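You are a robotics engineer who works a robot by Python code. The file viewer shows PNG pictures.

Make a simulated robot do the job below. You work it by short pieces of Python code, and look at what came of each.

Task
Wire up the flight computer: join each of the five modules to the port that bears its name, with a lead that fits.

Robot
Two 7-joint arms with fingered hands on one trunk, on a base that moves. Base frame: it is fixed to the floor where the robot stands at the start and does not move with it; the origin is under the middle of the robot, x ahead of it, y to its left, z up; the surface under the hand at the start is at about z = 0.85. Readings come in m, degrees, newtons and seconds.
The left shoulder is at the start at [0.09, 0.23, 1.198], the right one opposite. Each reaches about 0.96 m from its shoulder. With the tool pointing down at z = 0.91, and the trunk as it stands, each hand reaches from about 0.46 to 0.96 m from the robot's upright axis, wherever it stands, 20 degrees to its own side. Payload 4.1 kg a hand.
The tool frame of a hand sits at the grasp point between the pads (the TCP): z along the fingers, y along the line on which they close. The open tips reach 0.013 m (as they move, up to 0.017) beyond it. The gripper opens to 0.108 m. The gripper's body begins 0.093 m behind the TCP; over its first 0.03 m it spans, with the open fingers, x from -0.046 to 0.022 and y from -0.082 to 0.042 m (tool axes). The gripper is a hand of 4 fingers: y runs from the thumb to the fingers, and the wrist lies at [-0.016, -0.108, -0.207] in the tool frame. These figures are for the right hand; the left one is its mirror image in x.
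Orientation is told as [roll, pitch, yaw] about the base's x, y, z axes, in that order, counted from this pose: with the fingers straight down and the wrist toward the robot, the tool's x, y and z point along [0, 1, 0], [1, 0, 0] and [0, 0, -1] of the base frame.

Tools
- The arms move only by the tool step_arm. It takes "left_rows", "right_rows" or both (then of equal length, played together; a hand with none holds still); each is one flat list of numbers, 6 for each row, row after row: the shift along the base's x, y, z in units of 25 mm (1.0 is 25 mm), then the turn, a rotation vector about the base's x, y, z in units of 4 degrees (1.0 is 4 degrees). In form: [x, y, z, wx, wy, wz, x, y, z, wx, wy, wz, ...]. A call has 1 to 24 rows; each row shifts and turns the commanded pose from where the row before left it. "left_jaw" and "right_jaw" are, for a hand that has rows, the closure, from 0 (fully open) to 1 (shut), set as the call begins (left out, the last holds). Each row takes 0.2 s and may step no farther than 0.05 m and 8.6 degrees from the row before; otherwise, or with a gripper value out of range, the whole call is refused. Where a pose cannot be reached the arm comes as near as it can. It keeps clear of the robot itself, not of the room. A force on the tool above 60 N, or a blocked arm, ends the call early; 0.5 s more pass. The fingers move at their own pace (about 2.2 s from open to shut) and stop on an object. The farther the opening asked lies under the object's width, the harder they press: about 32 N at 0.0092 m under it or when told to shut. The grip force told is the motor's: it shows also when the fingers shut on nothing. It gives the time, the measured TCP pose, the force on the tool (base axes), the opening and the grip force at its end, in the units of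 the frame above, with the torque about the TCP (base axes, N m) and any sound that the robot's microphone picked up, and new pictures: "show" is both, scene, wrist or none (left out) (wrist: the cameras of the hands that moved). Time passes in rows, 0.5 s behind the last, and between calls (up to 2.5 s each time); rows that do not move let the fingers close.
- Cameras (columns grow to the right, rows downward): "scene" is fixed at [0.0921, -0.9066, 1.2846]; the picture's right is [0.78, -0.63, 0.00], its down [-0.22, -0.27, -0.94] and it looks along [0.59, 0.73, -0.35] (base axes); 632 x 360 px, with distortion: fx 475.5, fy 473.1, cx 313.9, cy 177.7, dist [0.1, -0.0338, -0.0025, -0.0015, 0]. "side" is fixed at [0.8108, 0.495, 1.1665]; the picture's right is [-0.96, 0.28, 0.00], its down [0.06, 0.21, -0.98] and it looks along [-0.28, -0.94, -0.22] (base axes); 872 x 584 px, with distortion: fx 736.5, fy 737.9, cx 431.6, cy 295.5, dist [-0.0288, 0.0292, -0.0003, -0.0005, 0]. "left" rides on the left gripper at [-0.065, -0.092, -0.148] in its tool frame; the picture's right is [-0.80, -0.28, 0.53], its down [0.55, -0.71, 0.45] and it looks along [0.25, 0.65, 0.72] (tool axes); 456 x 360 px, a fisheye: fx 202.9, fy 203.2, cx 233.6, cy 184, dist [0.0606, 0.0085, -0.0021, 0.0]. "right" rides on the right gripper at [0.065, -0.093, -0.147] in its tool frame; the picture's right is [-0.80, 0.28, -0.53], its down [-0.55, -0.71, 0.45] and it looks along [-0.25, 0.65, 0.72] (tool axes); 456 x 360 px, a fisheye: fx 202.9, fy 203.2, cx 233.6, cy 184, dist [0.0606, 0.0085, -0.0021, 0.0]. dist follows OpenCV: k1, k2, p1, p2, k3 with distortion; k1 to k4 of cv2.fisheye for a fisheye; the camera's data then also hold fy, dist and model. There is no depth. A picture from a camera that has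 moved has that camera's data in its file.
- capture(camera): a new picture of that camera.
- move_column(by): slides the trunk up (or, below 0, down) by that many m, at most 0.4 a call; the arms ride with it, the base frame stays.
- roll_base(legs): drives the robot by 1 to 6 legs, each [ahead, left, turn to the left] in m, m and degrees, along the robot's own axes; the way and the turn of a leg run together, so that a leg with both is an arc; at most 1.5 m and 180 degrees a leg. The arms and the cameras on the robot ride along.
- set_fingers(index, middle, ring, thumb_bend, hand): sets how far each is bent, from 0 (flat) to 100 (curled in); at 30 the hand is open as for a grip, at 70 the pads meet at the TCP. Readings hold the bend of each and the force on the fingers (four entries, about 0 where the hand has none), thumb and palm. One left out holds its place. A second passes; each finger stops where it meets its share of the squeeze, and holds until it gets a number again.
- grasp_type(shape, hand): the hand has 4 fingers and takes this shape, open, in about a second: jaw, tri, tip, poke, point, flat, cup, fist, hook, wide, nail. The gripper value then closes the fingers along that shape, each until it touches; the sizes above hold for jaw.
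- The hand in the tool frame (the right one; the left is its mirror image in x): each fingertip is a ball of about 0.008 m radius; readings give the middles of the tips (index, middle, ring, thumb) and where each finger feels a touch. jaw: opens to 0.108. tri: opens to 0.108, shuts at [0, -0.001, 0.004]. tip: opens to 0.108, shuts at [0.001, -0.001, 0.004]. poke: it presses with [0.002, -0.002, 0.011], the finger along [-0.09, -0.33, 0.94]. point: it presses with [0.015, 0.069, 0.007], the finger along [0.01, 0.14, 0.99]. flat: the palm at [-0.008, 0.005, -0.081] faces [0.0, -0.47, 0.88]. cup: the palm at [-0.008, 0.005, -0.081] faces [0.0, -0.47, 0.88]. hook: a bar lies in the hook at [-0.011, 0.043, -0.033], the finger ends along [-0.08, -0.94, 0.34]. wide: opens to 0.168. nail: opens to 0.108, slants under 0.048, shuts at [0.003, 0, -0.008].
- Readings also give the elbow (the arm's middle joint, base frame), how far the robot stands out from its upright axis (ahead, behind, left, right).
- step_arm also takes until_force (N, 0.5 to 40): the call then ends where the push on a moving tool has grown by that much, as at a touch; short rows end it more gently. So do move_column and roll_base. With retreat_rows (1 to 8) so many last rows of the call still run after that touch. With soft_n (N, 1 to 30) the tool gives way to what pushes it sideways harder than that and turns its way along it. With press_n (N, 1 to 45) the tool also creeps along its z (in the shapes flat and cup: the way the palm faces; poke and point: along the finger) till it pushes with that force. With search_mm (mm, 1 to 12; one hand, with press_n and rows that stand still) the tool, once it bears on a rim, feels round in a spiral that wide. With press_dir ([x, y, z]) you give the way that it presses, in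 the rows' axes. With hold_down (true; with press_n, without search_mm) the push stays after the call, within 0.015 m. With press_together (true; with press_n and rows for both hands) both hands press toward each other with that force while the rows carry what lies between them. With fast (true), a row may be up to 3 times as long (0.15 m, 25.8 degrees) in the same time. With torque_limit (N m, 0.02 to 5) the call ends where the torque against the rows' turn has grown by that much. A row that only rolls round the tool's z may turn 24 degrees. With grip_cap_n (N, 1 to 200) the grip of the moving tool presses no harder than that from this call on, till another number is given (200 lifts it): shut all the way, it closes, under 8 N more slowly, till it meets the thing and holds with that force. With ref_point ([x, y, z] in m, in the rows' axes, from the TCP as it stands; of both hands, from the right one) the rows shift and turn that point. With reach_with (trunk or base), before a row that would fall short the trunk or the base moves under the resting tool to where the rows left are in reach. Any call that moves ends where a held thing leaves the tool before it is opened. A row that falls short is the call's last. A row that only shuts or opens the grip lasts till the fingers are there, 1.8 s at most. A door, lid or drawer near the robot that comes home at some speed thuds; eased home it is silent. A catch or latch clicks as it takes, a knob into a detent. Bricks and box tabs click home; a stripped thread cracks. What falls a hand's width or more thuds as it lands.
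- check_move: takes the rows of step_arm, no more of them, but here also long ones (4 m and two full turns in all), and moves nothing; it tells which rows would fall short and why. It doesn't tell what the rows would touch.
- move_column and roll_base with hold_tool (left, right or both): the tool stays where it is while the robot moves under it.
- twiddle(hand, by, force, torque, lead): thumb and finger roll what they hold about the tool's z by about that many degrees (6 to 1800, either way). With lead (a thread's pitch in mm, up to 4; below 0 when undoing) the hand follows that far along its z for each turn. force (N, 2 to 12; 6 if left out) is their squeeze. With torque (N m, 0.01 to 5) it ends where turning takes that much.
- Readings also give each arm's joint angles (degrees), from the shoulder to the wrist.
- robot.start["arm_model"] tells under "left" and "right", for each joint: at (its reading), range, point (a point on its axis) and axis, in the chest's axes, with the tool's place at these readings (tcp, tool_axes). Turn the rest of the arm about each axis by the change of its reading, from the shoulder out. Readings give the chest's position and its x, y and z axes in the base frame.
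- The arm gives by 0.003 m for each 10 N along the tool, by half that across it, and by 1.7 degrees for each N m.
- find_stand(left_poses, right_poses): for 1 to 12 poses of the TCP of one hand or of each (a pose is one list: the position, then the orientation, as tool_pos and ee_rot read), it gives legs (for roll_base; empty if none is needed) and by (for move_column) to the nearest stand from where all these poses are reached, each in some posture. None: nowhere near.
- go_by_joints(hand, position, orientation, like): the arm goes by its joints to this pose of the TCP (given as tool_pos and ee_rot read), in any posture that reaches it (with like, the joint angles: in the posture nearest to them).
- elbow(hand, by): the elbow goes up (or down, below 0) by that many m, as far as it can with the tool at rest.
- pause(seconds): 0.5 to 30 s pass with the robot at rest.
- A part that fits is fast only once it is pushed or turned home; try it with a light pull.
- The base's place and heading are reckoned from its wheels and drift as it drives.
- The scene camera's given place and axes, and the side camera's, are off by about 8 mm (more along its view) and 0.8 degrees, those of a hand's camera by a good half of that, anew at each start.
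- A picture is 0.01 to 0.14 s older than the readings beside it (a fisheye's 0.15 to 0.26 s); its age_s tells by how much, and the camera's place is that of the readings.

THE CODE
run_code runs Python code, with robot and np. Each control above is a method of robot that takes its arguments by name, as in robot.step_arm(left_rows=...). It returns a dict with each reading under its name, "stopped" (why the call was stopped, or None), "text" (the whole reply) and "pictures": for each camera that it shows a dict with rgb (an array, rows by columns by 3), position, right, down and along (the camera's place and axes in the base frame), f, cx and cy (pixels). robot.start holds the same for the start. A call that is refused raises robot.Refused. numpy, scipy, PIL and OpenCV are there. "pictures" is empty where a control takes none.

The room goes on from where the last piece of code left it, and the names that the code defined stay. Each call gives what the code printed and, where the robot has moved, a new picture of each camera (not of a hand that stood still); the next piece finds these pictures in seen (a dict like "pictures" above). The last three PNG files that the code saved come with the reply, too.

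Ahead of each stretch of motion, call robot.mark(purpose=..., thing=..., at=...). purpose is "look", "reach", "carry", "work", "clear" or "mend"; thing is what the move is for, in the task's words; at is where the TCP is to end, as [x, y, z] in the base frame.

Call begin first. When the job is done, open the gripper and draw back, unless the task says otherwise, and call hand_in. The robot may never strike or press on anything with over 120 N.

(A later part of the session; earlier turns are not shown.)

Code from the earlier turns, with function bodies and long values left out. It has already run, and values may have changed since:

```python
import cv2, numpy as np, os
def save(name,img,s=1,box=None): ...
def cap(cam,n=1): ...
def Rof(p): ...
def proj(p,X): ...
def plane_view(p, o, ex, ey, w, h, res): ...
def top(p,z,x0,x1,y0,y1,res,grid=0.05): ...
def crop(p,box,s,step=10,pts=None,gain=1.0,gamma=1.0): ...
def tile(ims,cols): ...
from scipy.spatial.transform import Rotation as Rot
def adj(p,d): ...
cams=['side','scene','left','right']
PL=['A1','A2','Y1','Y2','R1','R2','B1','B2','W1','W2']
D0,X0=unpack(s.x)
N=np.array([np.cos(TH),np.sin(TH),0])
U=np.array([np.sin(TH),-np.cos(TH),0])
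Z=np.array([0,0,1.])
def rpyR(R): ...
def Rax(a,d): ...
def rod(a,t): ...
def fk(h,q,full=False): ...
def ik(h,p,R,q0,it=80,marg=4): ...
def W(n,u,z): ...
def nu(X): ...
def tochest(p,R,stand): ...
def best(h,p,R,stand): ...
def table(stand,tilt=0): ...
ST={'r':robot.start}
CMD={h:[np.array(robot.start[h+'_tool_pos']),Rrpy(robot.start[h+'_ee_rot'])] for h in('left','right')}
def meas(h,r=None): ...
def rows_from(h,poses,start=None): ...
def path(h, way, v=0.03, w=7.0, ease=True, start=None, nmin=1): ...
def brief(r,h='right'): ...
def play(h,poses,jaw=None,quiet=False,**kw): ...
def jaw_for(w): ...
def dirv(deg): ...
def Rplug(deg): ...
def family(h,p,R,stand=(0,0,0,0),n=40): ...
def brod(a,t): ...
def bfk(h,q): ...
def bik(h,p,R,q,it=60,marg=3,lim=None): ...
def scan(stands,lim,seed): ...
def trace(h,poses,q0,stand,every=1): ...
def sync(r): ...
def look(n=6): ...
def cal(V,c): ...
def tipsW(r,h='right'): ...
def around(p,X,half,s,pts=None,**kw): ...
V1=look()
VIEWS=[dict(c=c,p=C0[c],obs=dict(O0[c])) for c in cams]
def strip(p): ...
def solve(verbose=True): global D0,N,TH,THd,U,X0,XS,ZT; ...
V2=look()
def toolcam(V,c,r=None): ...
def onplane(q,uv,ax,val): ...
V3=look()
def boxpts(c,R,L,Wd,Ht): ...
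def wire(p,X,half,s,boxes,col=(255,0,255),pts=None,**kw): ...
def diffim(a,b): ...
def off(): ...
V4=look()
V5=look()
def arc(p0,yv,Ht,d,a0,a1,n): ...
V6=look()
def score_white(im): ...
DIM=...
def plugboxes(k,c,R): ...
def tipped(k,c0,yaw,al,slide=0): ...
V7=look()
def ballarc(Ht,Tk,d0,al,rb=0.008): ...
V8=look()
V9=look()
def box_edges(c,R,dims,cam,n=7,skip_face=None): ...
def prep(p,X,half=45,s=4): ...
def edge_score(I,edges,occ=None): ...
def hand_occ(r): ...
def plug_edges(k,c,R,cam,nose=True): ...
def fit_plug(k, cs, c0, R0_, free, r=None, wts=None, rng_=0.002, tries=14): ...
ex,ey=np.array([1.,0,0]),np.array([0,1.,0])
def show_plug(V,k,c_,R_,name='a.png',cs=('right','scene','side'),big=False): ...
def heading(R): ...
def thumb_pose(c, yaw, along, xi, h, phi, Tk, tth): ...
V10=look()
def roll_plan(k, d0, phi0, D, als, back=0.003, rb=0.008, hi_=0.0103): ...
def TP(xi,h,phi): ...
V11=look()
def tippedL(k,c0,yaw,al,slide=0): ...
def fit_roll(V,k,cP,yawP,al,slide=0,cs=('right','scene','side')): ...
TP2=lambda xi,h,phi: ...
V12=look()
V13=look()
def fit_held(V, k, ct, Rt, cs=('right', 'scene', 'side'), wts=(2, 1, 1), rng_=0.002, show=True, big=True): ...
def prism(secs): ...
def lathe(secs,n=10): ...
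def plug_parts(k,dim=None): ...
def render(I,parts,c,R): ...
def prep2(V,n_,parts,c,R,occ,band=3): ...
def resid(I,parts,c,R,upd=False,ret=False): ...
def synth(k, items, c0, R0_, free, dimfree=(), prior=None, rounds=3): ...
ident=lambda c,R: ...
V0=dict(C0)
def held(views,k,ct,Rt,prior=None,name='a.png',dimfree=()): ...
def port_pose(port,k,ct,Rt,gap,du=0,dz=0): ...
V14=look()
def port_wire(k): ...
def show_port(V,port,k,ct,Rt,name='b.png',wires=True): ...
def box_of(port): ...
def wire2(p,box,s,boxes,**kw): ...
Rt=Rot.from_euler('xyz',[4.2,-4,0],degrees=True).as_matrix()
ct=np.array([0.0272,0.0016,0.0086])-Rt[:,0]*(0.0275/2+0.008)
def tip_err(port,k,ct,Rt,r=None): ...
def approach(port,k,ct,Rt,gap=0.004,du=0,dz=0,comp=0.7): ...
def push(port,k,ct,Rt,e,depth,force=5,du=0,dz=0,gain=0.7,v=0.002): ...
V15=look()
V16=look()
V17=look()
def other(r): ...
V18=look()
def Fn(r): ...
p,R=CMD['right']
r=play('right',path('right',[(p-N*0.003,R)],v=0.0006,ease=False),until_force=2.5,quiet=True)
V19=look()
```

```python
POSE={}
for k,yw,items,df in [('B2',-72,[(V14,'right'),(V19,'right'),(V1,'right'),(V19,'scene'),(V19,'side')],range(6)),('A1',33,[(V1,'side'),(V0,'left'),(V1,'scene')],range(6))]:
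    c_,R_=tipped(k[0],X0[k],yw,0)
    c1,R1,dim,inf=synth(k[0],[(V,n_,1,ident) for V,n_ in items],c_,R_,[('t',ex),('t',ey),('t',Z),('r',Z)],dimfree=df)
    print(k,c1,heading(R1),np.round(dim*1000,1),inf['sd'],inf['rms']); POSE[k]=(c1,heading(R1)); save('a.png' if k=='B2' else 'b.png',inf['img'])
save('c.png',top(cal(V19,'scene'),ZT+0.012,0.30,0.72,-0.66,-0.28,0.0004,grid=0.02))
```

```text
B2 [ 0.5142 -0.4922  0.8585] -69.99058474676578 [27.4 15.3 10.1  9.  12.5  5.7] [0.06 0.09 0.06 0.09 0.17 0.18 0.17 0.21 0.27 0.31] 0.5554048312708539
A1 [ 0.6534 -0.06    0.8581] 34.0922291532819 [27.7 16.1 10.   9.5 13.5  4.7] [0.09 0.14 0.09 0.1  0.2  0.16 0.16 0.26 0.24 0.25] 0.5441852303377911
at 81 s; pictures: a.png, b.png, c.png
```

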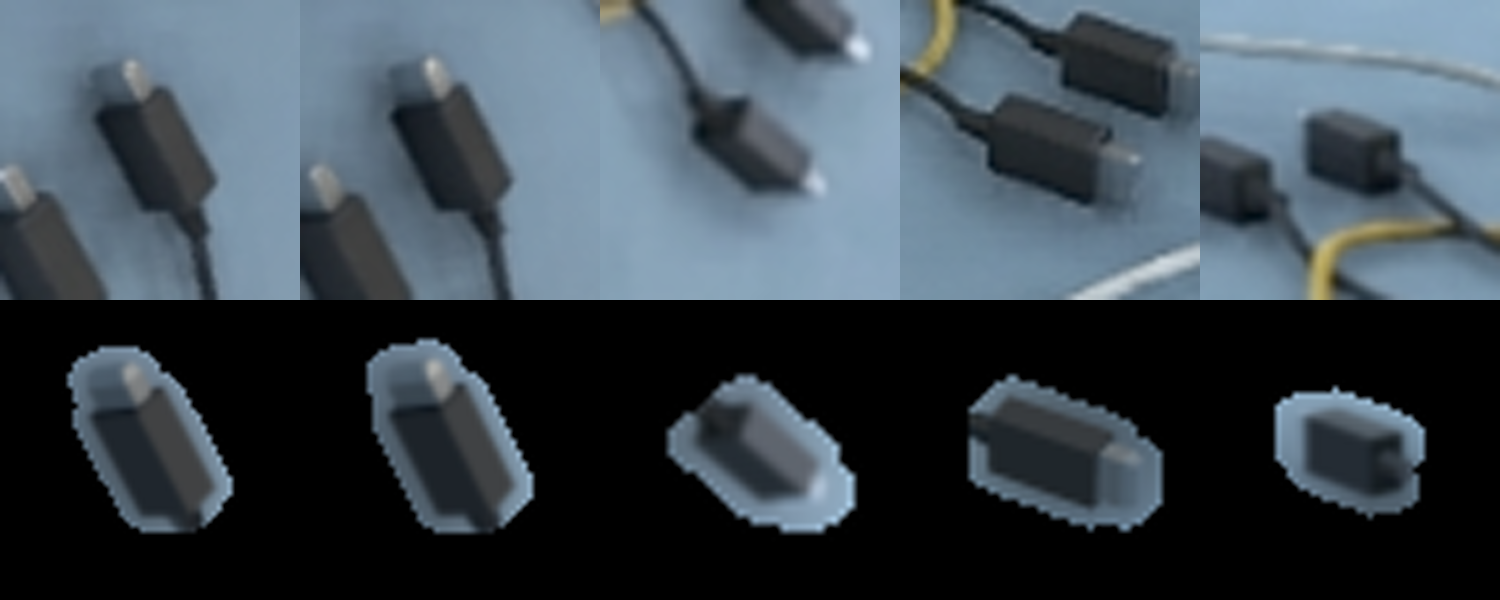

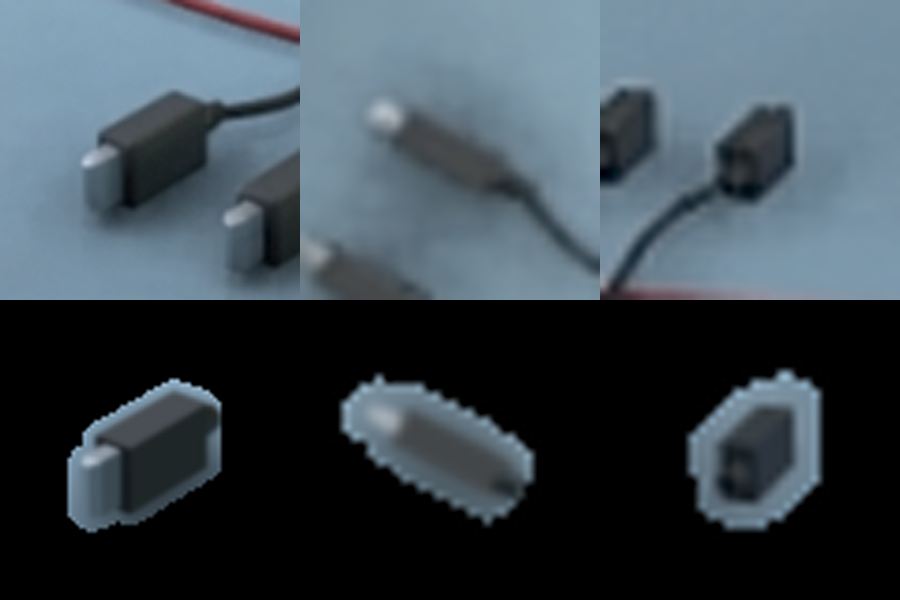

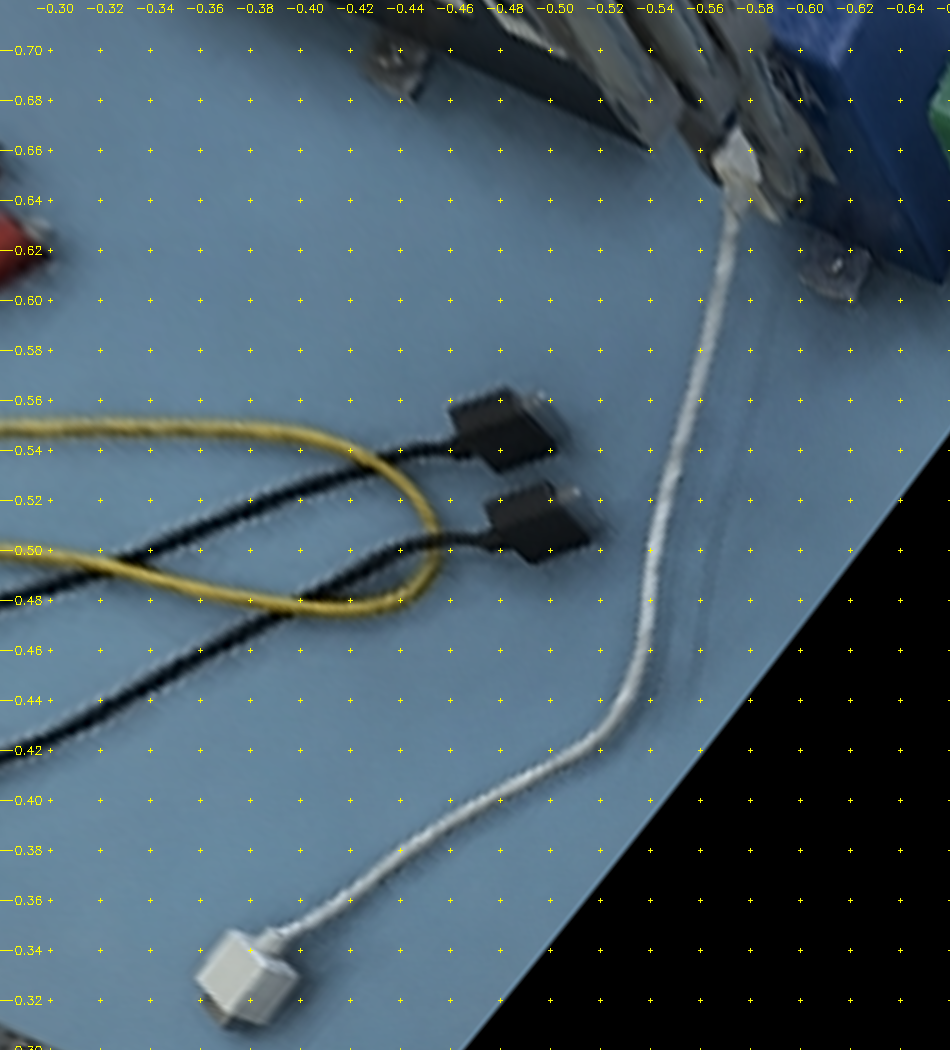

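```python
DIM['A']=DIM['B']=(0.0275,0.016,0.010,0.0095,0.0125,0.0047)
def preroll(k,c,yaw,phi0,tth=np.array([0.0,-0.016,0.0033]),above=0.005,d0=0.0025,along=-0.0055):
    return thumb_pose(c,yaw,along,-d0,DIM[k][1]+0.008+above,phi0,DIM[k][2],tth)
cB,yB=POSE['B2']; tgt=preroll('B',cB,yB,21)
p,R=CMD['right']; up=(p-N*0.012+Z*0.022,R)
robot.mark(purpose='clear',thing='white lead',at=[float(v) for v in up[0]])
r=play('right',[(p+N*0.0005,R),(p+N*0.0005,R)]+path('right',[up],v=0.012,ease=False),jaw=jaw_for(0.028),quiet=True); print(other(r),r['right_width'])
hi_=(tgt[0]+Z*0.025,tgt[1])
ps=path('right',[((up[0]+hi_[0])/2+Z*0.012,Rot.from_rotvec(0.55*Rot.from_matrix(hi_[1]@R.T).as_rotvec()).as_matrix()@R),hi_,tgt],v=0.022,w=7)
print(len(ps),robot.check_move(right_rows=rows_from('right',ps))['text'])
robot.mark(purpose='reach',thing='black lead for RADIO',at=[float(v) for v in tgt[0]])
r=play('right',ps,jaw=jaw_for(0.0135),grip_cap_n=4)
def locate_standing(V,k,c,yaw,cs=('right','scene','side'),name='a.png',al=0):
    c_,R_=tippedL(k,c,yaw,al)
    c1,R1,dim,inf=synth(k,[(V,n_,1.5 if n_=='right' else 1,ident) for n_ in cs],c_,R_,[('t',ex),('t',ey),('r',Z)])
    yw=heading(R1); a=dirv(yw); T=tipsW(V['r'])
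    print('plug',c1,'yaw %.1f'%yw,inf['x'],'rms %.2f'%inf['rms'],'| tips (along, toward thumb, height) mm',np.round((T[[0,3]]-[c1[0],c1[1],ZT])@np.array([a,np.cross(Z,a),Z]).T*1000,1).tolist())
    show_plug(V,k,c1,R1,name=name,cs=cs); return c1,yw
V20=look(); cB,yB=locate_standing(V20,'B',cB,yB)
```

```text
[] 0.0297
11 every row is in reach
right fingertips at the last pose, as now bent (base frame): [[0.481, -0.497, 0.867], [0.482, -0.487, 0.927], [0.477, -0.47, 0.937], [0.52, -0.482, 0.884]]
t 86.9 stopped None | pos [0.5006, -0.4907, 0.8788] nu [0.661  0.2335 0.8788] rot [0.1, 21.0, -160.0] | err mm [1.1 1.  1.8]
   F [-0.2, 0.8, -0.2] T [-0.03, -0.02, 0.05] w 0.0129 grip 0.0 ff [0.0, 0.0, 0.0, 0.1, 0.1, 0.0] tips [[0.0012, 0.0145, 0.0036], [-0.0098, -0.0041, -0.0502], [-0.0271, -0.0078, -0.0597], [-0.0011, -0.0161, 0.004]] q [27.2, 70.9, -37.1, 86.4, -106.5, 94.9, -4.5]
   extra {"right joints allow a turn about the tool's z of": [190.0, -110.0]}
plug [ 0.5139 -0.4921  0.8587] yaw -73.6 [-0.28  0.2  -1.19] rms 0.78 | tips (along, toward thumb, height) mm [[-3.1, -24.5, 19.6], [-7.2, 4.0, 30.2]]
at 87 s; pictures: scene, right, side, a.png
```

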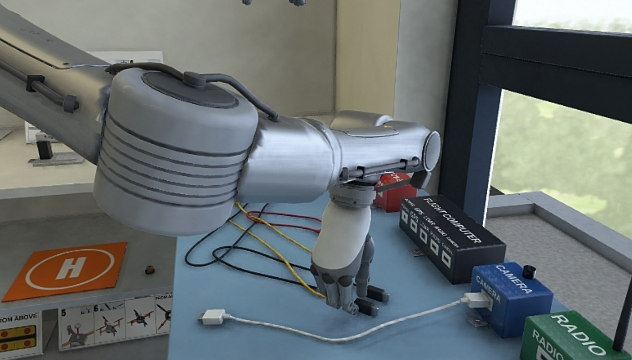

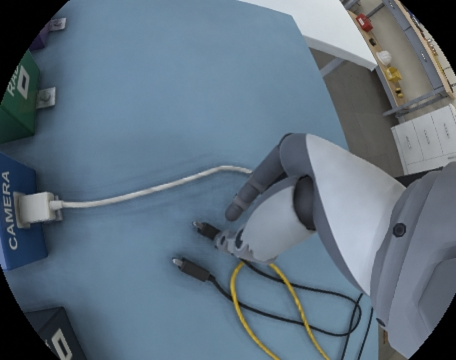

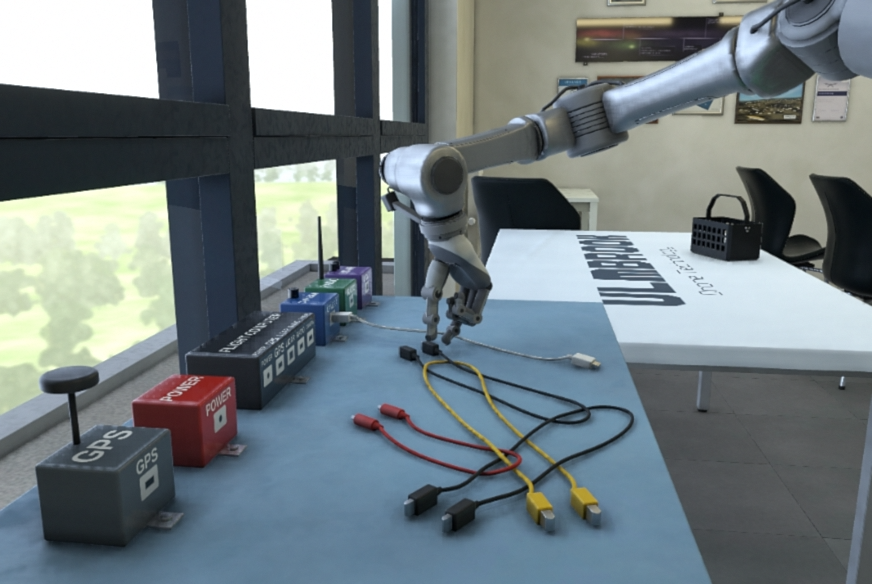

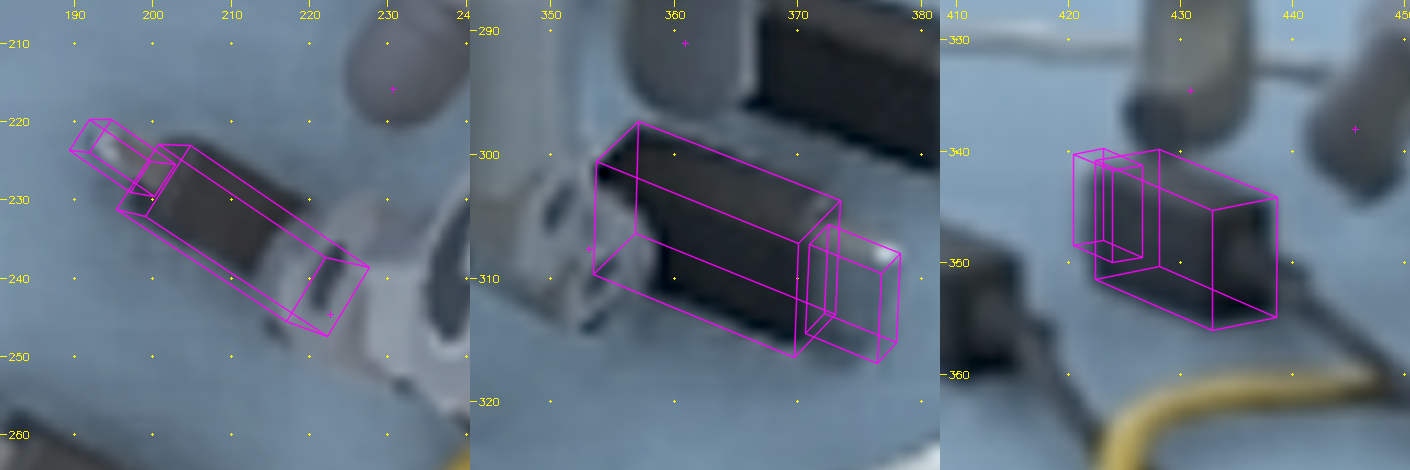

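```python
print(ST['r']['clock'],ST['r']['right_tool_pos'],ST['r']['right_ee_rot'],CMD['right'][0])
for i in range(3):
    r_=robot.capture(camera='right'); pc=r_['pictures']['right']
    print([k for k in r_ if k!='pictures'][:40] if i==0 else '', r_.get('clock'),r_.get('right_tool_pos'),r_.get('right_ee_rot'),pc['position'],pc['age_s'])
for V in (V1,V2,V3,V4,V5,V6,V7,V8,V9,V10,V11,V12,V13,V14,V15,V16,V17,V18,V19,V20):
    p,R=meas('right',V['r']); print(np.round(R.T@(V['right']['position']-p)*1000,1),np.round(np.degrees(Rot.from_matrix((Rof(V['right'])@R)@(Rof(V1['right'])@meas('right',V1['r'])[1]).T).as_rotvec()),2))
```

```text
86.9 [0.5006, -0.4907, 0.8788] [0.1, 21.0, -160.0] [ 0.4995 -0.4917  0.877 ]
['stopped', 'text', 'taken'] None None None [ 0.5525 -0.5414  1.0491] 0.168
 None None None [ 0.5525 -0.5414  1.0491] 0.168
 None None None [ 0.5525 -0.5414  1.0491] 0.168
[  66.7  -93.2 -148. ] [0. 0. 0.]
[  64.7  -93.4 -146.8] [-0.35 -0.05  0.01]
[  65.1  -92.7 -148.3] [-0.22 -0.04 -0.15]
[  64.6  -93.7 -149.6] [-0.13 -0.08  0.05]
[  65.3  -92.1 -145.8] [-0.12 -0.07  0.07]
[  65.6  -93.1 -146.9] [-0.19 -0.03 -0.12]
[  63.5  -92.7 -147.4] [-0.33  0.12 -0.11]
[  64.9  -93.7 -146.8] [-0.38  0.02 -0.11]
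[  64.8  -91.3 -147.4] [-0.17  0.05 -0.11]
[  65.6  -93.2 -146.3] [-0.27 -0.17  0.05]
[  64.5  -90.8 -146.6] [-0.22 -0.05 -0.07]
[  65.6  -92.  -147.3] [0.02 0.13 0.01]
[  66.1  -92.8 -146.9] [-0.27 -0.05 -0.09]
[  64.9  -92.1 -148.9] [-0.21 -0.03 -0.04]
[  65.7  -92.2 -148.4] [-0.   -0.16 -0.06]
[  67.1  -91.9 -147.5] [-0.1  -0.17 -0.01]
[  66.1  -92.9 -144.9] [-0.26  0.08 -0.24]
[  64.2  -90.5 -147.2] [-0.22  0.01  0.11]
[  63.4  -92.9 -146.8] [-0.19 -0.01  0.03]
[  65.7  -90.4 -147.6] [-0.21  0.    0.05]
at 87 s; pictures: none, as the robot has not moved
```

```python
ALLV=[V1,V2,V3,V4,V5,V6,V7,V8,V9,V10,V11,V12,V13,V14,V15,V16,V17,V18,V19,V20]
M0=np.mean([meas('right',V['r'])[1].T@(V['right']['position']-meas('right',V['r'])[0]) for V in ALLV],0)
RM0=Rot.from_matrix([Rof(V['right'])@meas('right',V['r'])[1] for V in ALLV]).mean().as_matrix()
print(M0)
def fuse(V):
    if V.get('fused'): return V
    p,R=meas('right',V['r']); R2=RM0.T@Rof(V['right']); R2=R2.T
    Rm=Rot.from_matrix([R,R2]).mean().as_matrix(); p2=V['right']['position']-Rm@M0; pm=(p+p2)/2
    r=dict(V['r']); r['right_tool_pos']=pm; r['right_ee_rot']=rpyR(Rm); V['r']=r
    V['right']['position']=pm+Rm@M0; V['right']['right'],V['right']['down'],V['right']['along']=RM0@Rm.T; V['fused']=True
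    return V
for V in ALLV+[V0]: fuse(V)
def look(n=6):
    V={c:cap(c,n if c in('left','right') else 2) for c in cams}
    V['r']=ST['r']; fuse(V); ST['r']=V['r']; return V
ST['r']=V20['r']
SLOT=dict(POW=(0.0075,0.0075),GPS=(0.014,0.0063),RAD=(0.014,0.0063),CAM=(0.016,0.0063),LID=(0.0135,0.010))
def port_obs(q,port):
    res_=0.00025; w,h=0.044,0.032
    im=plane_view(q,X0[port]-U*w/2+Z*h/2,U,-Z,w,h,res_).astype(np.float32).min(2)
    uu,zz=np.meshgrid(np.arange(-0.017,0.01701,res_),np.arange(-0.012,0.01201,res_)); sl=SLOT[port[1:]]
    hole=(np.hypot(uu,zz)<sl[0]/2) if port[1:]=='POW' else ((abs(uu)<sl[0]/2)&(abs(zz)<sl[1]/2))
    t=cv2.GaussianBlur((((abs(uu)<0.014)&(abs(zz)<0.010))&~hole).astype(np.float32),(0,0),3)
    m=cv2.matchTemplate(im,t,cv2.TM_CCOEFF_NORMED); _,sc,_,(x,y)=cv2.minMaxLoc(m)
    du=x*res_+0.017-w/2; dz=-(y*res_+0.012-h/2)
    return proj(q,X0[port]+U*du+Z*dz),du,dz,sc
YAW0=dict(A1=34,A2=34,B1=-70,B2=-70,Y1=88,Y2=88,R1=-58,R2=-58,W1=127,W2=127)
def plug_obs(V,c,k):
    c_,R_=tipped(k[0],X0[k],YAW0[k],0); c_[2]=X0[k][2]
    c1,R1,dim,inf=synth(k[0],[(V,c,1,ident)],c_,R_,[('t',ex),('t',ey),('r',Z)],prior=[0.2,0.2,2],rounds=2)
    return proj(cal(V,c),c1),np.round((c1-c_)*1000,1)[:2],round(heading(R1),1)
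NEW=[(V14,['B1','B2'],[]),(V19,['B1','B2'],[]),(V20,['B1'],['mRAD']),(V11,['R1','R2','B1'][:2],['mGPS','mPOW','fPOW','fGPS']),(V10,['A1','A2','Y1','Y2','R1','R2','W2'],['mGPS','mPOW']),(V2,['W1','W2','A1','A2','Y1','Y2'],[])]
for V,pl_,po in NEW:
    o={}
    for k in pl_:
        o[k],d,yw=plug_obs(V,'right',k); print(k,d,yw,end='; ')
    for k in po:
        uv,du,dz,sc=port_obs(cal(V,'right'),k); print(k,round(du*1000,1),round(dz*1000,1),round(sc,2),end='; ')
        if sc>0.6: o[k]=uv
    print(); VIEWS.append(dict(c='right',p=V['right'],obs=o,sig=0.4))
```

```text
[ 0.0652 -0.0924 -0.1473]
B1 [-0.5 -1.7] -69.3; B2 [ 0.3 -1. ] -69.3; 
B1 [-0.1 -2.2] -69.4; B2 [ 0.9 -1.4] -69.6; 
B1 [-2.  -0.7] -69.8; mRAD 3.5 -3.8 0.65; 
R1 [-4.8 -0. ] -58.2; R2 [-3.7  0.5] -57.4; mGPS 0.5 -2.3 0.93; mPOW -0.5 -2.0 0.97; fPOW 0.5 -1.8 0.96; fGPS 1.0 -1.8 0.97; 
A1 [-3.8 -2.8] 34.7; A2 [-3.5 -3.3] 33.0; Y1 [-4.3 -6.5] 85.6; Y2 [-3. -6.] 84.5; R1 [-3.6  0.2] -57.0; R2 [-1.8  1.1] -56.7; W2 [0.3 0.1] 126.2; mGPS 0.5 -2.3 0.93; mPOW -0.7 -1.8 0.96; 
W1 [-1.9 -0.8] 128.3; W2 [-1.2 -0.7] 126.5; A1 [-5.6 -4.3] 32.2; A2 [-5.  -4.7] 34.0; Y1 [-5.4 -8.3] 85.3; Y2 [-4.5 -7.3] 83.5;
at 87 s; pictures: none, as the robot has not moved
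```

```python
def TW(V,t): p,R=meas('right',V['r']); return p+R@np.array(t)
T=tipsW(V1['r'])
KN=[('right',V1['right'],T[0],(244.6,180.3),1.0),('right',V1['right'],T[3],(213.3,292.3),1.5),
    ('side',V1['side'],T[3],(587.3,283.4),0.7),('scene',V1['scene'],T[3],(207.6,246.0),0.7),('side',V1['side'],T[0],(548.0,301.0),0.8),('scene',V1['scene'],T[0],(239.8,209.8),0.8),
    ('right',V7['right'],TW(V7,(0,0.0182,0.0045)),(233,211.3),0.7),('right',V10['right'],TW(V10,(0.0012,0.0147,0.0044)),(231.5,213.8),0.7),('right',V3['right'],TW(V3,(0.001,0.0245,-0.0073)),(240,201.5),0.7),
    ('side',V10['side'],TW(V10,(-0.0003,-0.0162,0.0035)),(567.6,359.3),0.7),('side',V20['side'],TW(V20,(-0.0005,-0.0158,0.0035)),(430.9,334.4),0.6),('side',V8['side'],TW(V8,(-0.001,-0.0195,0.0033)),(572.8,358.5),0.7),('side',V7['side'],TW(V7,(-0.001,-0.0195,0.0033)),(577.3,349.8),0.7)]
ZT_OBS=[(0.8504,0.0008)]
solve()
for k in PL: print(k,X0[k])
for v in VIEWS[4:]: 
    ks=list(v['obs']); print(np.round(proj(adj(v['p'],D0[v['c']]),np.array([X0[k] for k in ks]))-np.array([v['obs'][k] for k in ks]),1).tolist())
cB,yB=locate_standing(V20,'B',cB,-70)
```

```text
cost 61.01803531459303 n 329 th -24.913218055787127 n,zp,zt [0.8345 0.885  0.8506] u [-0.2729 -0.1322  0.0029  0.0448  0.0866  0.1286  0.1708  0.2867  0.4076  0.5267]
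side [-3.1545  4.5906  3.7379] [-0.2908 -0.479  -0.1633]
scene [ 2.5559 -0.7101 -9.5545] [0.152  0.5197 0.0142]
left [-1.6177  3.0168 -1.2391] [ 0.1304 -0.0443  0.2847]
right [ 2.7816 -1.0532 -4.3012] [-0.1656 -0.1321 -0.0769]
known [[-0.5, 0.9], [0.8, -1.4], [0.5, 0.1], [-0.7, -0.8], [-0.2, 0.1], [-0.0, 0.4], [-0.1, 0.1], [-0.5, -0.3], [0.4, -0.0], [0.2, -0.1], [0.1, -0.1], [-0.7, -0.8], [0.2, 0.0]]
view 2 [-0.1  0.1 -0.1] [ 0.04 -0.01  0.08]
view 3 [-0.1  0.4  0.2] [0.04 0.05 0.04]
view 4 [-0.6 -0.  -0.1] [ 0.16 -0.05 -0.04]
view 5 [ 0.1 -0.1 -0. ] [-0.02 -0.02  0.03]
view 6 [ 0.2  0.  -0.1] [ 0.02 -0.05  0.05]
view 7 [-0.1  0.1  0.1] [ 0.04 -0.    0.01]
view 8 [ 0.3 -0.1  0. ] [-0.01 -0.03  0.01]
view 9 [ 0.1  0.2 -0.6] [-0.1   0.07 -0.12]
view 10 [ 0.4 -0.6  0.1] [-0.17 -0.04 -0.  ]
sd [0.0019 0.0007 0.0005 0.0004 0.0016 0.0015 0.0014 0.0014 0.0014 0.0014 0.0014 0.0013 0.0016 0.0018]
A1 [ 0.6527 -0.0592  0.8587]
A2 [ 0.6306 -0.026   0.8586]
Y1 [ 0.5639 -0.0167  0.8584]
Y2 [ 0.5238 -0.0133  0.8582]
R1 [ 0.6609 -0.2486  0.8566]
R2 [ 0.6259 -0.2701  0.8567]
B1 [ 0.5516 -0.4776  0.8585]
B2 [ 0.514  -0.4919  0.8587]
W1 [ 0.3672 -0.3252  0.8611]
W2 [ 0.3353 -0.3489  0.8608]
[[-0.6, 0.7], [-1.0, 0.5], [0.1, 0.8], [-0.1, 0.5], [-0.0, 0.8], [0.0, 0.8], [0.2, 0.6], [0.1, 0.6], [0.1, 0.6], [-0.1, 0.4], [0.1, 0.8]]
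[[0.2, -0.0], [0.3, -0.3]]
[[0.5, 0.3], [0.6, -0.1]]
[[-0.1, 0.2], [0.0, 0.4]]
[[0.6, -0.1], [0.5, -0.0], [0.1, -0.1], [0.2, 0.2], [0.1, -0.1], [0.1, -0.4]]
[[0.2, -0.3], [0.2, -0.3], [0.2, -1.2], [-0.0, -1.1], [0.4, 0.1], [0.1, 0.5], [-0.4, 0.1], [0.1, -0.2], [0.1, 0.3]]
[[0.8, -1.4], [0.5, -1.4], [0.4, -0.5], [0.3, -0.5], [0.1, -1.3], [0.3, -1.1]]
plug [ 0.5139 -0.492   0.8586] yaw -70.0 [-0.03  0.05 -0.01] rms 0.72 | tips (along, toward thumb, height) mm [[-4.3, -25.3, 19.4], [-6.6, 3.4, 30.0]]
at 87 s; pictures: a.png
```

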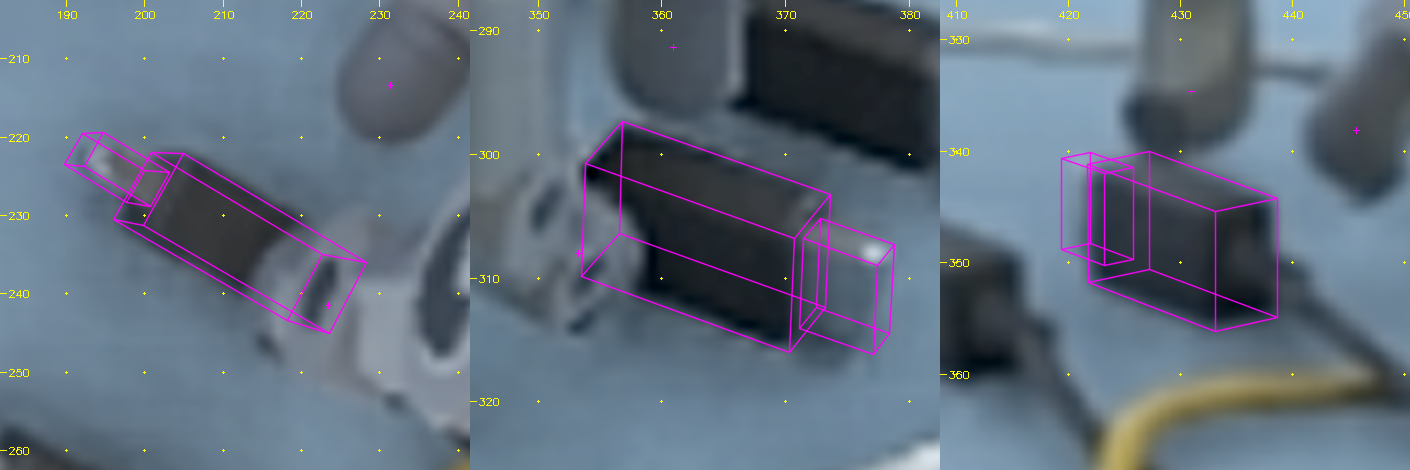

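```python
TTH=np.array([-0.0004,-0.016,0.0035])
def stageA(k,c,yaw,phi0,D,d0=0.0025,along=-0.0055,a_end=45,tth=TTH):
    Wd,Tk=DIM[k][1:3]; o=off()
    TP=lambda xi,h,phi: (lambda pr:(pr[0]-o,pr[1]))(thumb_pose(c,yaw,along,xi,h,phi,Tk,tth))
    a1=TP(-d0,Wd+0.008+0.002,phi0); a2=TP(-d0,Wd+0.008-0.0045,phi0)
    r=play('right',path('right',[a1],v=0.003,w=3.5,ease=False)+path('right',[a2],v=0.0015,start=a1,ease=False),until_force=1.5,quiet=True)
    a=dirv(yaw); B=np.array([a,np.cross(Z,a),Z]).T; org=np.array([c[0],c[1],ZT])
    print('touch:',bool(r['stopped']),'thumb',np.round((TW({'r':r},tth)-org)@B*1000,1),'F',r['right_contact_force'],r['right_finger forces'],r.get('right_touch'))
    if not r['stopped']: return None
    pl=roll_plan(k,d0,phi0,D,np.linspace(0,a_end,7))
    pT=CMD['right'][0].copy(); CMD['right'][1]=a1[1]; base=TP(*pl[0][1:])[0]
    r=play('right',[(pT+TP(*q_[1:])[0]-base,TP(*q_[1:])[1]) for q_ in pl],press_n=3,quiet=True)
    CMD['right'][1]=TP(*pl[-1][1:])[1]
    print('half: thumb',np.round((TW({'r':r},tth)-org)@B*1000,1),'plan',np.round([pl[-1][1]*1000+Tk*500,pl[-1][2]*1000,pl[-1][3]],1),'F',r['right_contact_force'],r['right_finger forces'],r.get('right_touch'))
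    return r
def fit_tipped(V,k,c,yaw,al,slide=0,cs=('right','scene','side'),name='a.png'):
    c_,R_=tippedL(k,c,yaw,al,slide); a=dirv(yaw); s_=np.cross(Z,a)
    c1,R1,dim,inf=synth(k,[(V,n_,1.5 if n_=='right' else 1,ident) for n_ in cs],c_,R_,[('t',a),('t',s_),('t',Z),('r',Z),('r',a),('r',s_)],prior=[.7,.7,2,1,.4,1.5])
    s_=np.cross(Z,R1[:,0]); s_/=np.linalg.norm(s_); al=np.degrees(np.arctan2(R1[:,1]@s_,R1[2,1])); T=tipsW(V['r'])
    print('centre',c1,'h %.1f yaw %.1f alpha %.1f pitch(up) %.1f'%((c1[2]-ZT)*1000,heading(R1),al,np.degrees(np.arcsin(R1[2,0]))),'rms %.2f'%inf['rms'],'tips in plug frame',np.round((T[[0,3]]-c1)@R1*1000,1).tolist())
    show_plug(V,k,c1,R1,name=name,cs=cs); return c1,R1,al
robot.mark(purpose='work',thing='black lead for RADIO: roll its plug flat into the pinch',at=[float(v) for v in thumb_pose(cB,yB,-0.0055,0.02,0.0085,-5,0.01,TTH)[0]])
r=stageA('B',cB,yB,21,0.0302)
V21=look(); c1,R1,al=fit_tipped(V21,'B',cB,yB,42)
```

```text
touch: True thumb [-4.9  2.7 23.2] F [0.2, -0.2, 0.7] [0.1, 0.0, 0.1, 0.1, 0.8, 0.0] [None, None, None, [0.0001, -0.0136, 0.0106]]
half: thumb [-6.  15.7 23.5] plan [15.8 23.2 21. ] F [0.8, 0.5, 1.8] [0.1, 0.0, 0.1, 0.0, 1.8, 0.1] [None, None, None, [0.0008, -0.0098, 0.0066]]
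centre [ 0.5203 -0.4894  0.8602] h 9.6 yaw -69.2 alpha 39.6 pitch(up) 1.3 rms 0.71 tips in plug frame [[-4.6, -9.9, 17.0], [-5.2, 16.6, 1.6]]
at 91 s; pictures: scene, right, side, a.png
```

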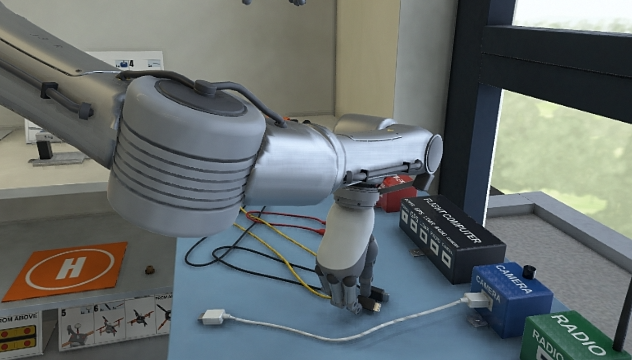

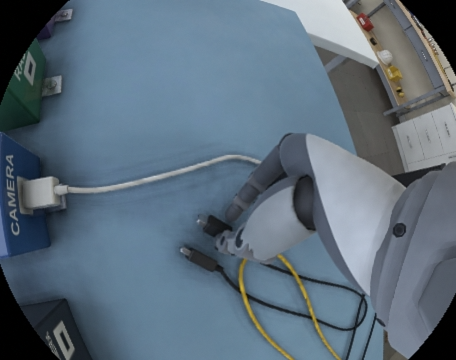

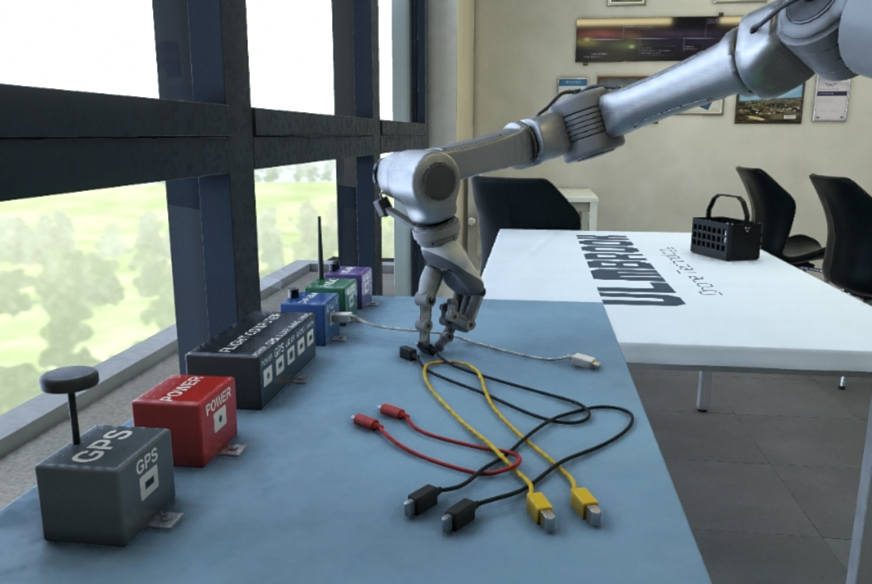

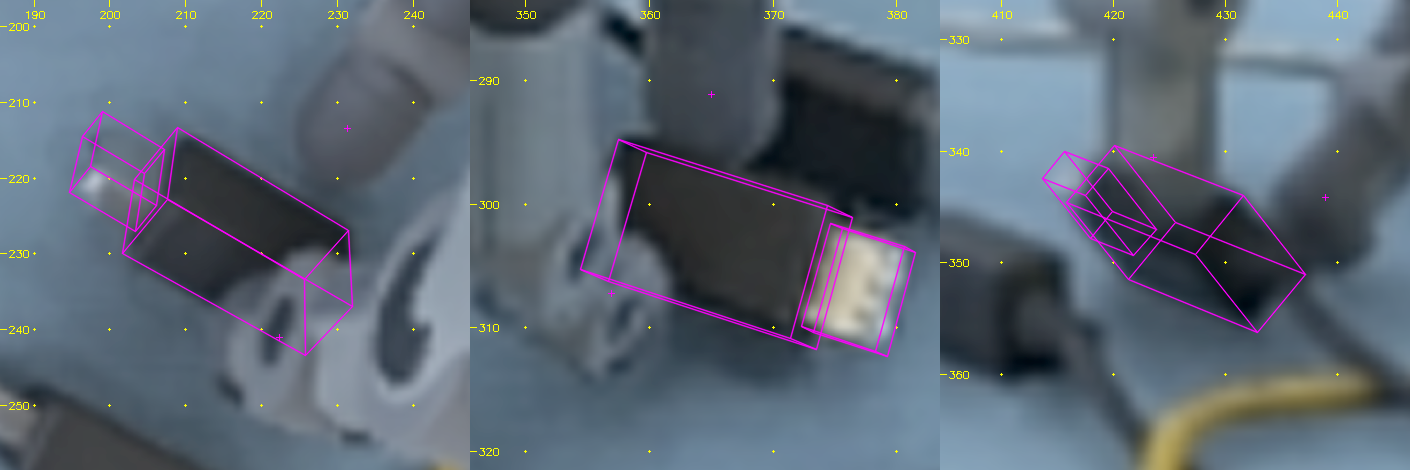

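```python
def stageB(k,c1,R1,al,phi0,D,along=-0.0055,back=0.004,tth=TTH,jaw=None,hend=0.0083):
    Wd,Tk=DIM[k][1:3]; yaw=heading(R1); a=dirv(yaw); s_=np.cross(Z,a)
    dnow=(TW({'r':ST['r']},tth)-c1)@R1[:,2]+Tk/2; d0=dnow-0.008*np.radians(al)
    als=np.linspace(al,90,8); pl=roll_plan(k,d0,phi0,D,als,back=back)
    Pv=c1-R1[:,1]*Wd/2-R1[:,2]*Tk/2; cQ=Pv-s_*Tk/2
    TP=lambda xi,h,phi: thumb_pose(cQ,yaw,along,xi,h,phi,Tk,tth)
    d=meas('right')[0]-TP(*pl[0][1:3],phi0)[0]; o=off()
    print('d now %.1f'%(dnow*1000),'now minus plan',np.round(d@np.array([a,s_,Z]).T*1000,1),'off',np.round(o*1000,1))
    d=a*(d@a)+s_*(d@s_)*0.5+Z*min(0.0,d[2]*0.5)-o
    steps=[q_[1:] for q_ in pl[1:]]
    if steps[-1][1]>hend+0.0005: steps.append((steps[-1][0],hend,-6.0))
    else: steps[-1]=(steps[-1][0],hend,-6.0)
    print(np.round(np.array(steps)*[1000,1000,1],1).tolist())
    r=play('right',[(TP(*q_)[0]+d,TP(*q_)[1]) for q_ in steps],until_force=10,jaw=jaw); print(r.get('right_touch'))
    return cQ,yaw
cQ,yq=stageB('B',c1,R1,al,21,0.0305)
V22=look(); c1,R1,al=fit_tipped(V22,'B',cQ,yq,87,-0.003)
```

```text
d now 7.1 now minus plan [-0.9  0.5  0.7] off [0.1 0.3 0.3]
[[11.8, 22.3, 20.7], [13.5, 21.2, 18.2], [15.1, 19.7, 15.2], [16.6, 18.0, 11.8], [17.9, 16.0, 8.0], [19.1, 13.7, 3.7], [19.9, 11.1, -1.1], [19.9, 8.3, -6.0]]
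t 92.8 stopped None | pos [0.5217, -0.4819, 0.8647] nu [0.6762 0.2173 0.8647] rot [-0.1, -5.9, -159.3] | err mm [0.4 1.3 0.9]
   F [1.0, 0.2, 3.6] T [0.02, -0.01, 0.04] w 0.0154 grip 4.5 ff [2.6, 0.1, 0.0, 0.0, 4.2, 0.1] tips [[0.0012, 0.0145, 0.0036], [-0.0092, -0.0027, -0.0589], [-0.0267, -0.0058, -0.0676], [-0.0007, -0.0164, 0.0032]] q [50.4, 57.2, -63.2, 59.1, -105.4, 112.7, -10.7]
   extra {'right_touch': [[0.001, 0.0076, 0.0036], None, None, [0.0009, -0.011, 0.0062]], "right joints allow a turn about the tool's z of": [180.0, -160.0]}
[[0.001, 0.0076, 0.0036], None, None, [0.0009, -0.011, 0.0062]]
centre [ 0.5247 -0.4878  0.8569] h 6.3 yaw -69.3 alpha 82.0 pitch(up) -1.2 rms 0.80 tips in plug frame [[-5.1, -15.2, 7.3], [-6.9, 14.9, 0.3]]
at 93 s; pictures: scene, right, side, a.png
```

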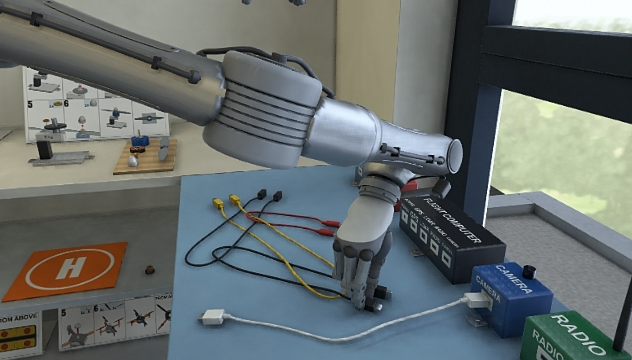

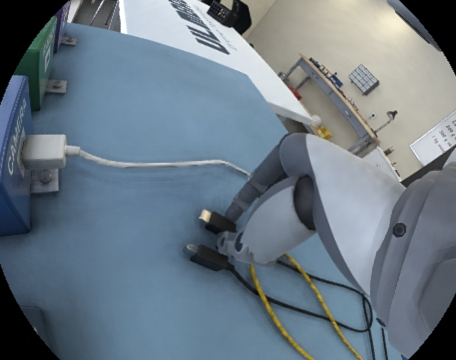

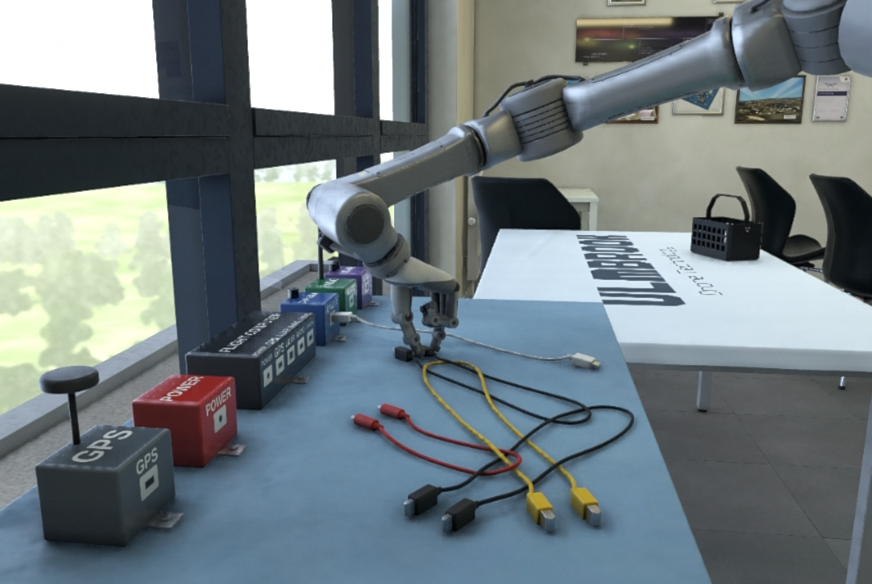

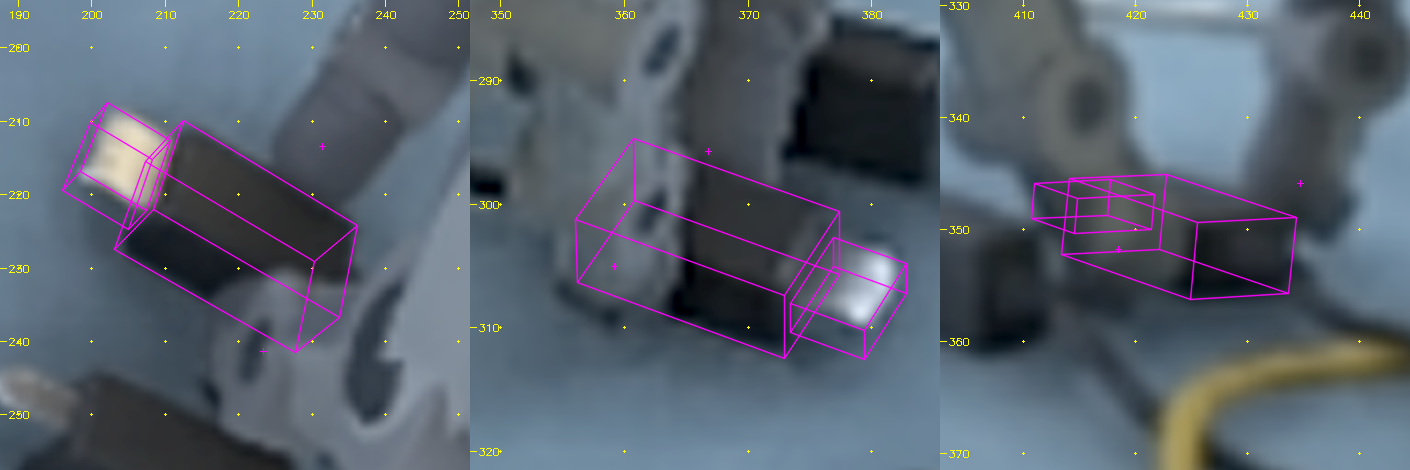

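```python
def settle_and_shut(yaw,dphi=3.8,cap=25,tth=TTH):
    p,R=CMD['right']; a=dirv(yaw); th=p+R@tth; R2=Rax(a,dphi)@R; p2=th-R2@tth
    if dphi: r=play('right',[(p2,R2)]*2,quiet=True); print('settled F',r['right_contact_force'],r['right_finger forces'],r.get('right_touch'))
    r=play('right',[(p2+Z*0.0003,R2)]*3,jaw=1.0,grip_cap_n=cap,quiet=True); print('shut',r['right_width'],r['right_finger_force'],r['right_finger forces'],r.get('right_touch'))
    return r
r=settle_and_shut(yq)
robot.mark(purpose='carry',thing='black lead to the RADIO module',at=[float(v) for v in X0['mRAD']-N*0.018])
if r['right_finger_force']>3 and r['right_width']>0.010:
    p,R=CMD['right']
    r=play('right',path('right',[(p+Z*0.015+dirv(yq)*0.002,R),(p+Z*0.04+dirv(yq)*0.02,Rplug(yq+5))],v=0.012))
V23=look()
ct,Rt=held([(V23,('right','scene','side'))],'B',np.array([0.006,0,0.007]),Rot.from_euler('xyz',[8,0,0],degrees=True).as_matrix())
p,R=meas('right'); show_plug(V23,'B',p+R@ct,R@Rt,name='b.png'); print(ST['r'].get('right_touch'))
```

```text
settled F [-1.0, 0.0, 3.0] [3.7, 0.1, 0.1, 0.0, 5.3, 0.0] [[0.0003, 0.01, 0.0035], None, None, [0.0011, -0.0122, 0.0072]]
shut 0.0121 25.5 [22.6, 0.0, 0.0, 0.0, 23.0, 0.1] [[0.0011, 0.0094, 0.0033], None, None, [-0.0004, -0.0073, 0.003]]
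t 96.8 stopped None | pos [0.5289, -0.5012, 0.9033] nu [0.6908 0.2318 0.9033] rot [-0.1, -0.3, -153.9] | err mm [0.8 0.8 0.3]
   F [-0.2, 0.1, 0.6] T [0.01, -0.03, 0.0] w 0.012 grip 23.9 ff [22.8, 0.1, 0.0, 0.2, 22.8, 0.0] tips [[0.0017, 0.0126, 0.0045], [-0.0089, -0.0017, -0.0631], [-0.0267, -0.0052, -0.0709], [-0.0002, -0.0133, 0.0026]] q [55.3, 65.5, -70.6, 67.3, -99.4, 106.2, -13.3]
   extra {'right_touch': [[0.0017, 0.0088, 0.0037], None, None, [0.0006, -0.0078, 0.0025]], "right joints allow a turn about the tool's z of": [180.0, -150.0]}
in tool: centre [6.4 0.7 7.8] rot xyz [ 6.9  1.3 -2.3] tip [29.6 -0.2  7.3] sd [0.08 0.09 0.08 0.2  0.1  0.11] rms 0.75 
[[0.0017, 0.0088, 0.0037], None, None, [0.0006, -0.0078, 0.0025]]
at 97 s; pictures: scene, right, side, a.png, b.png
```

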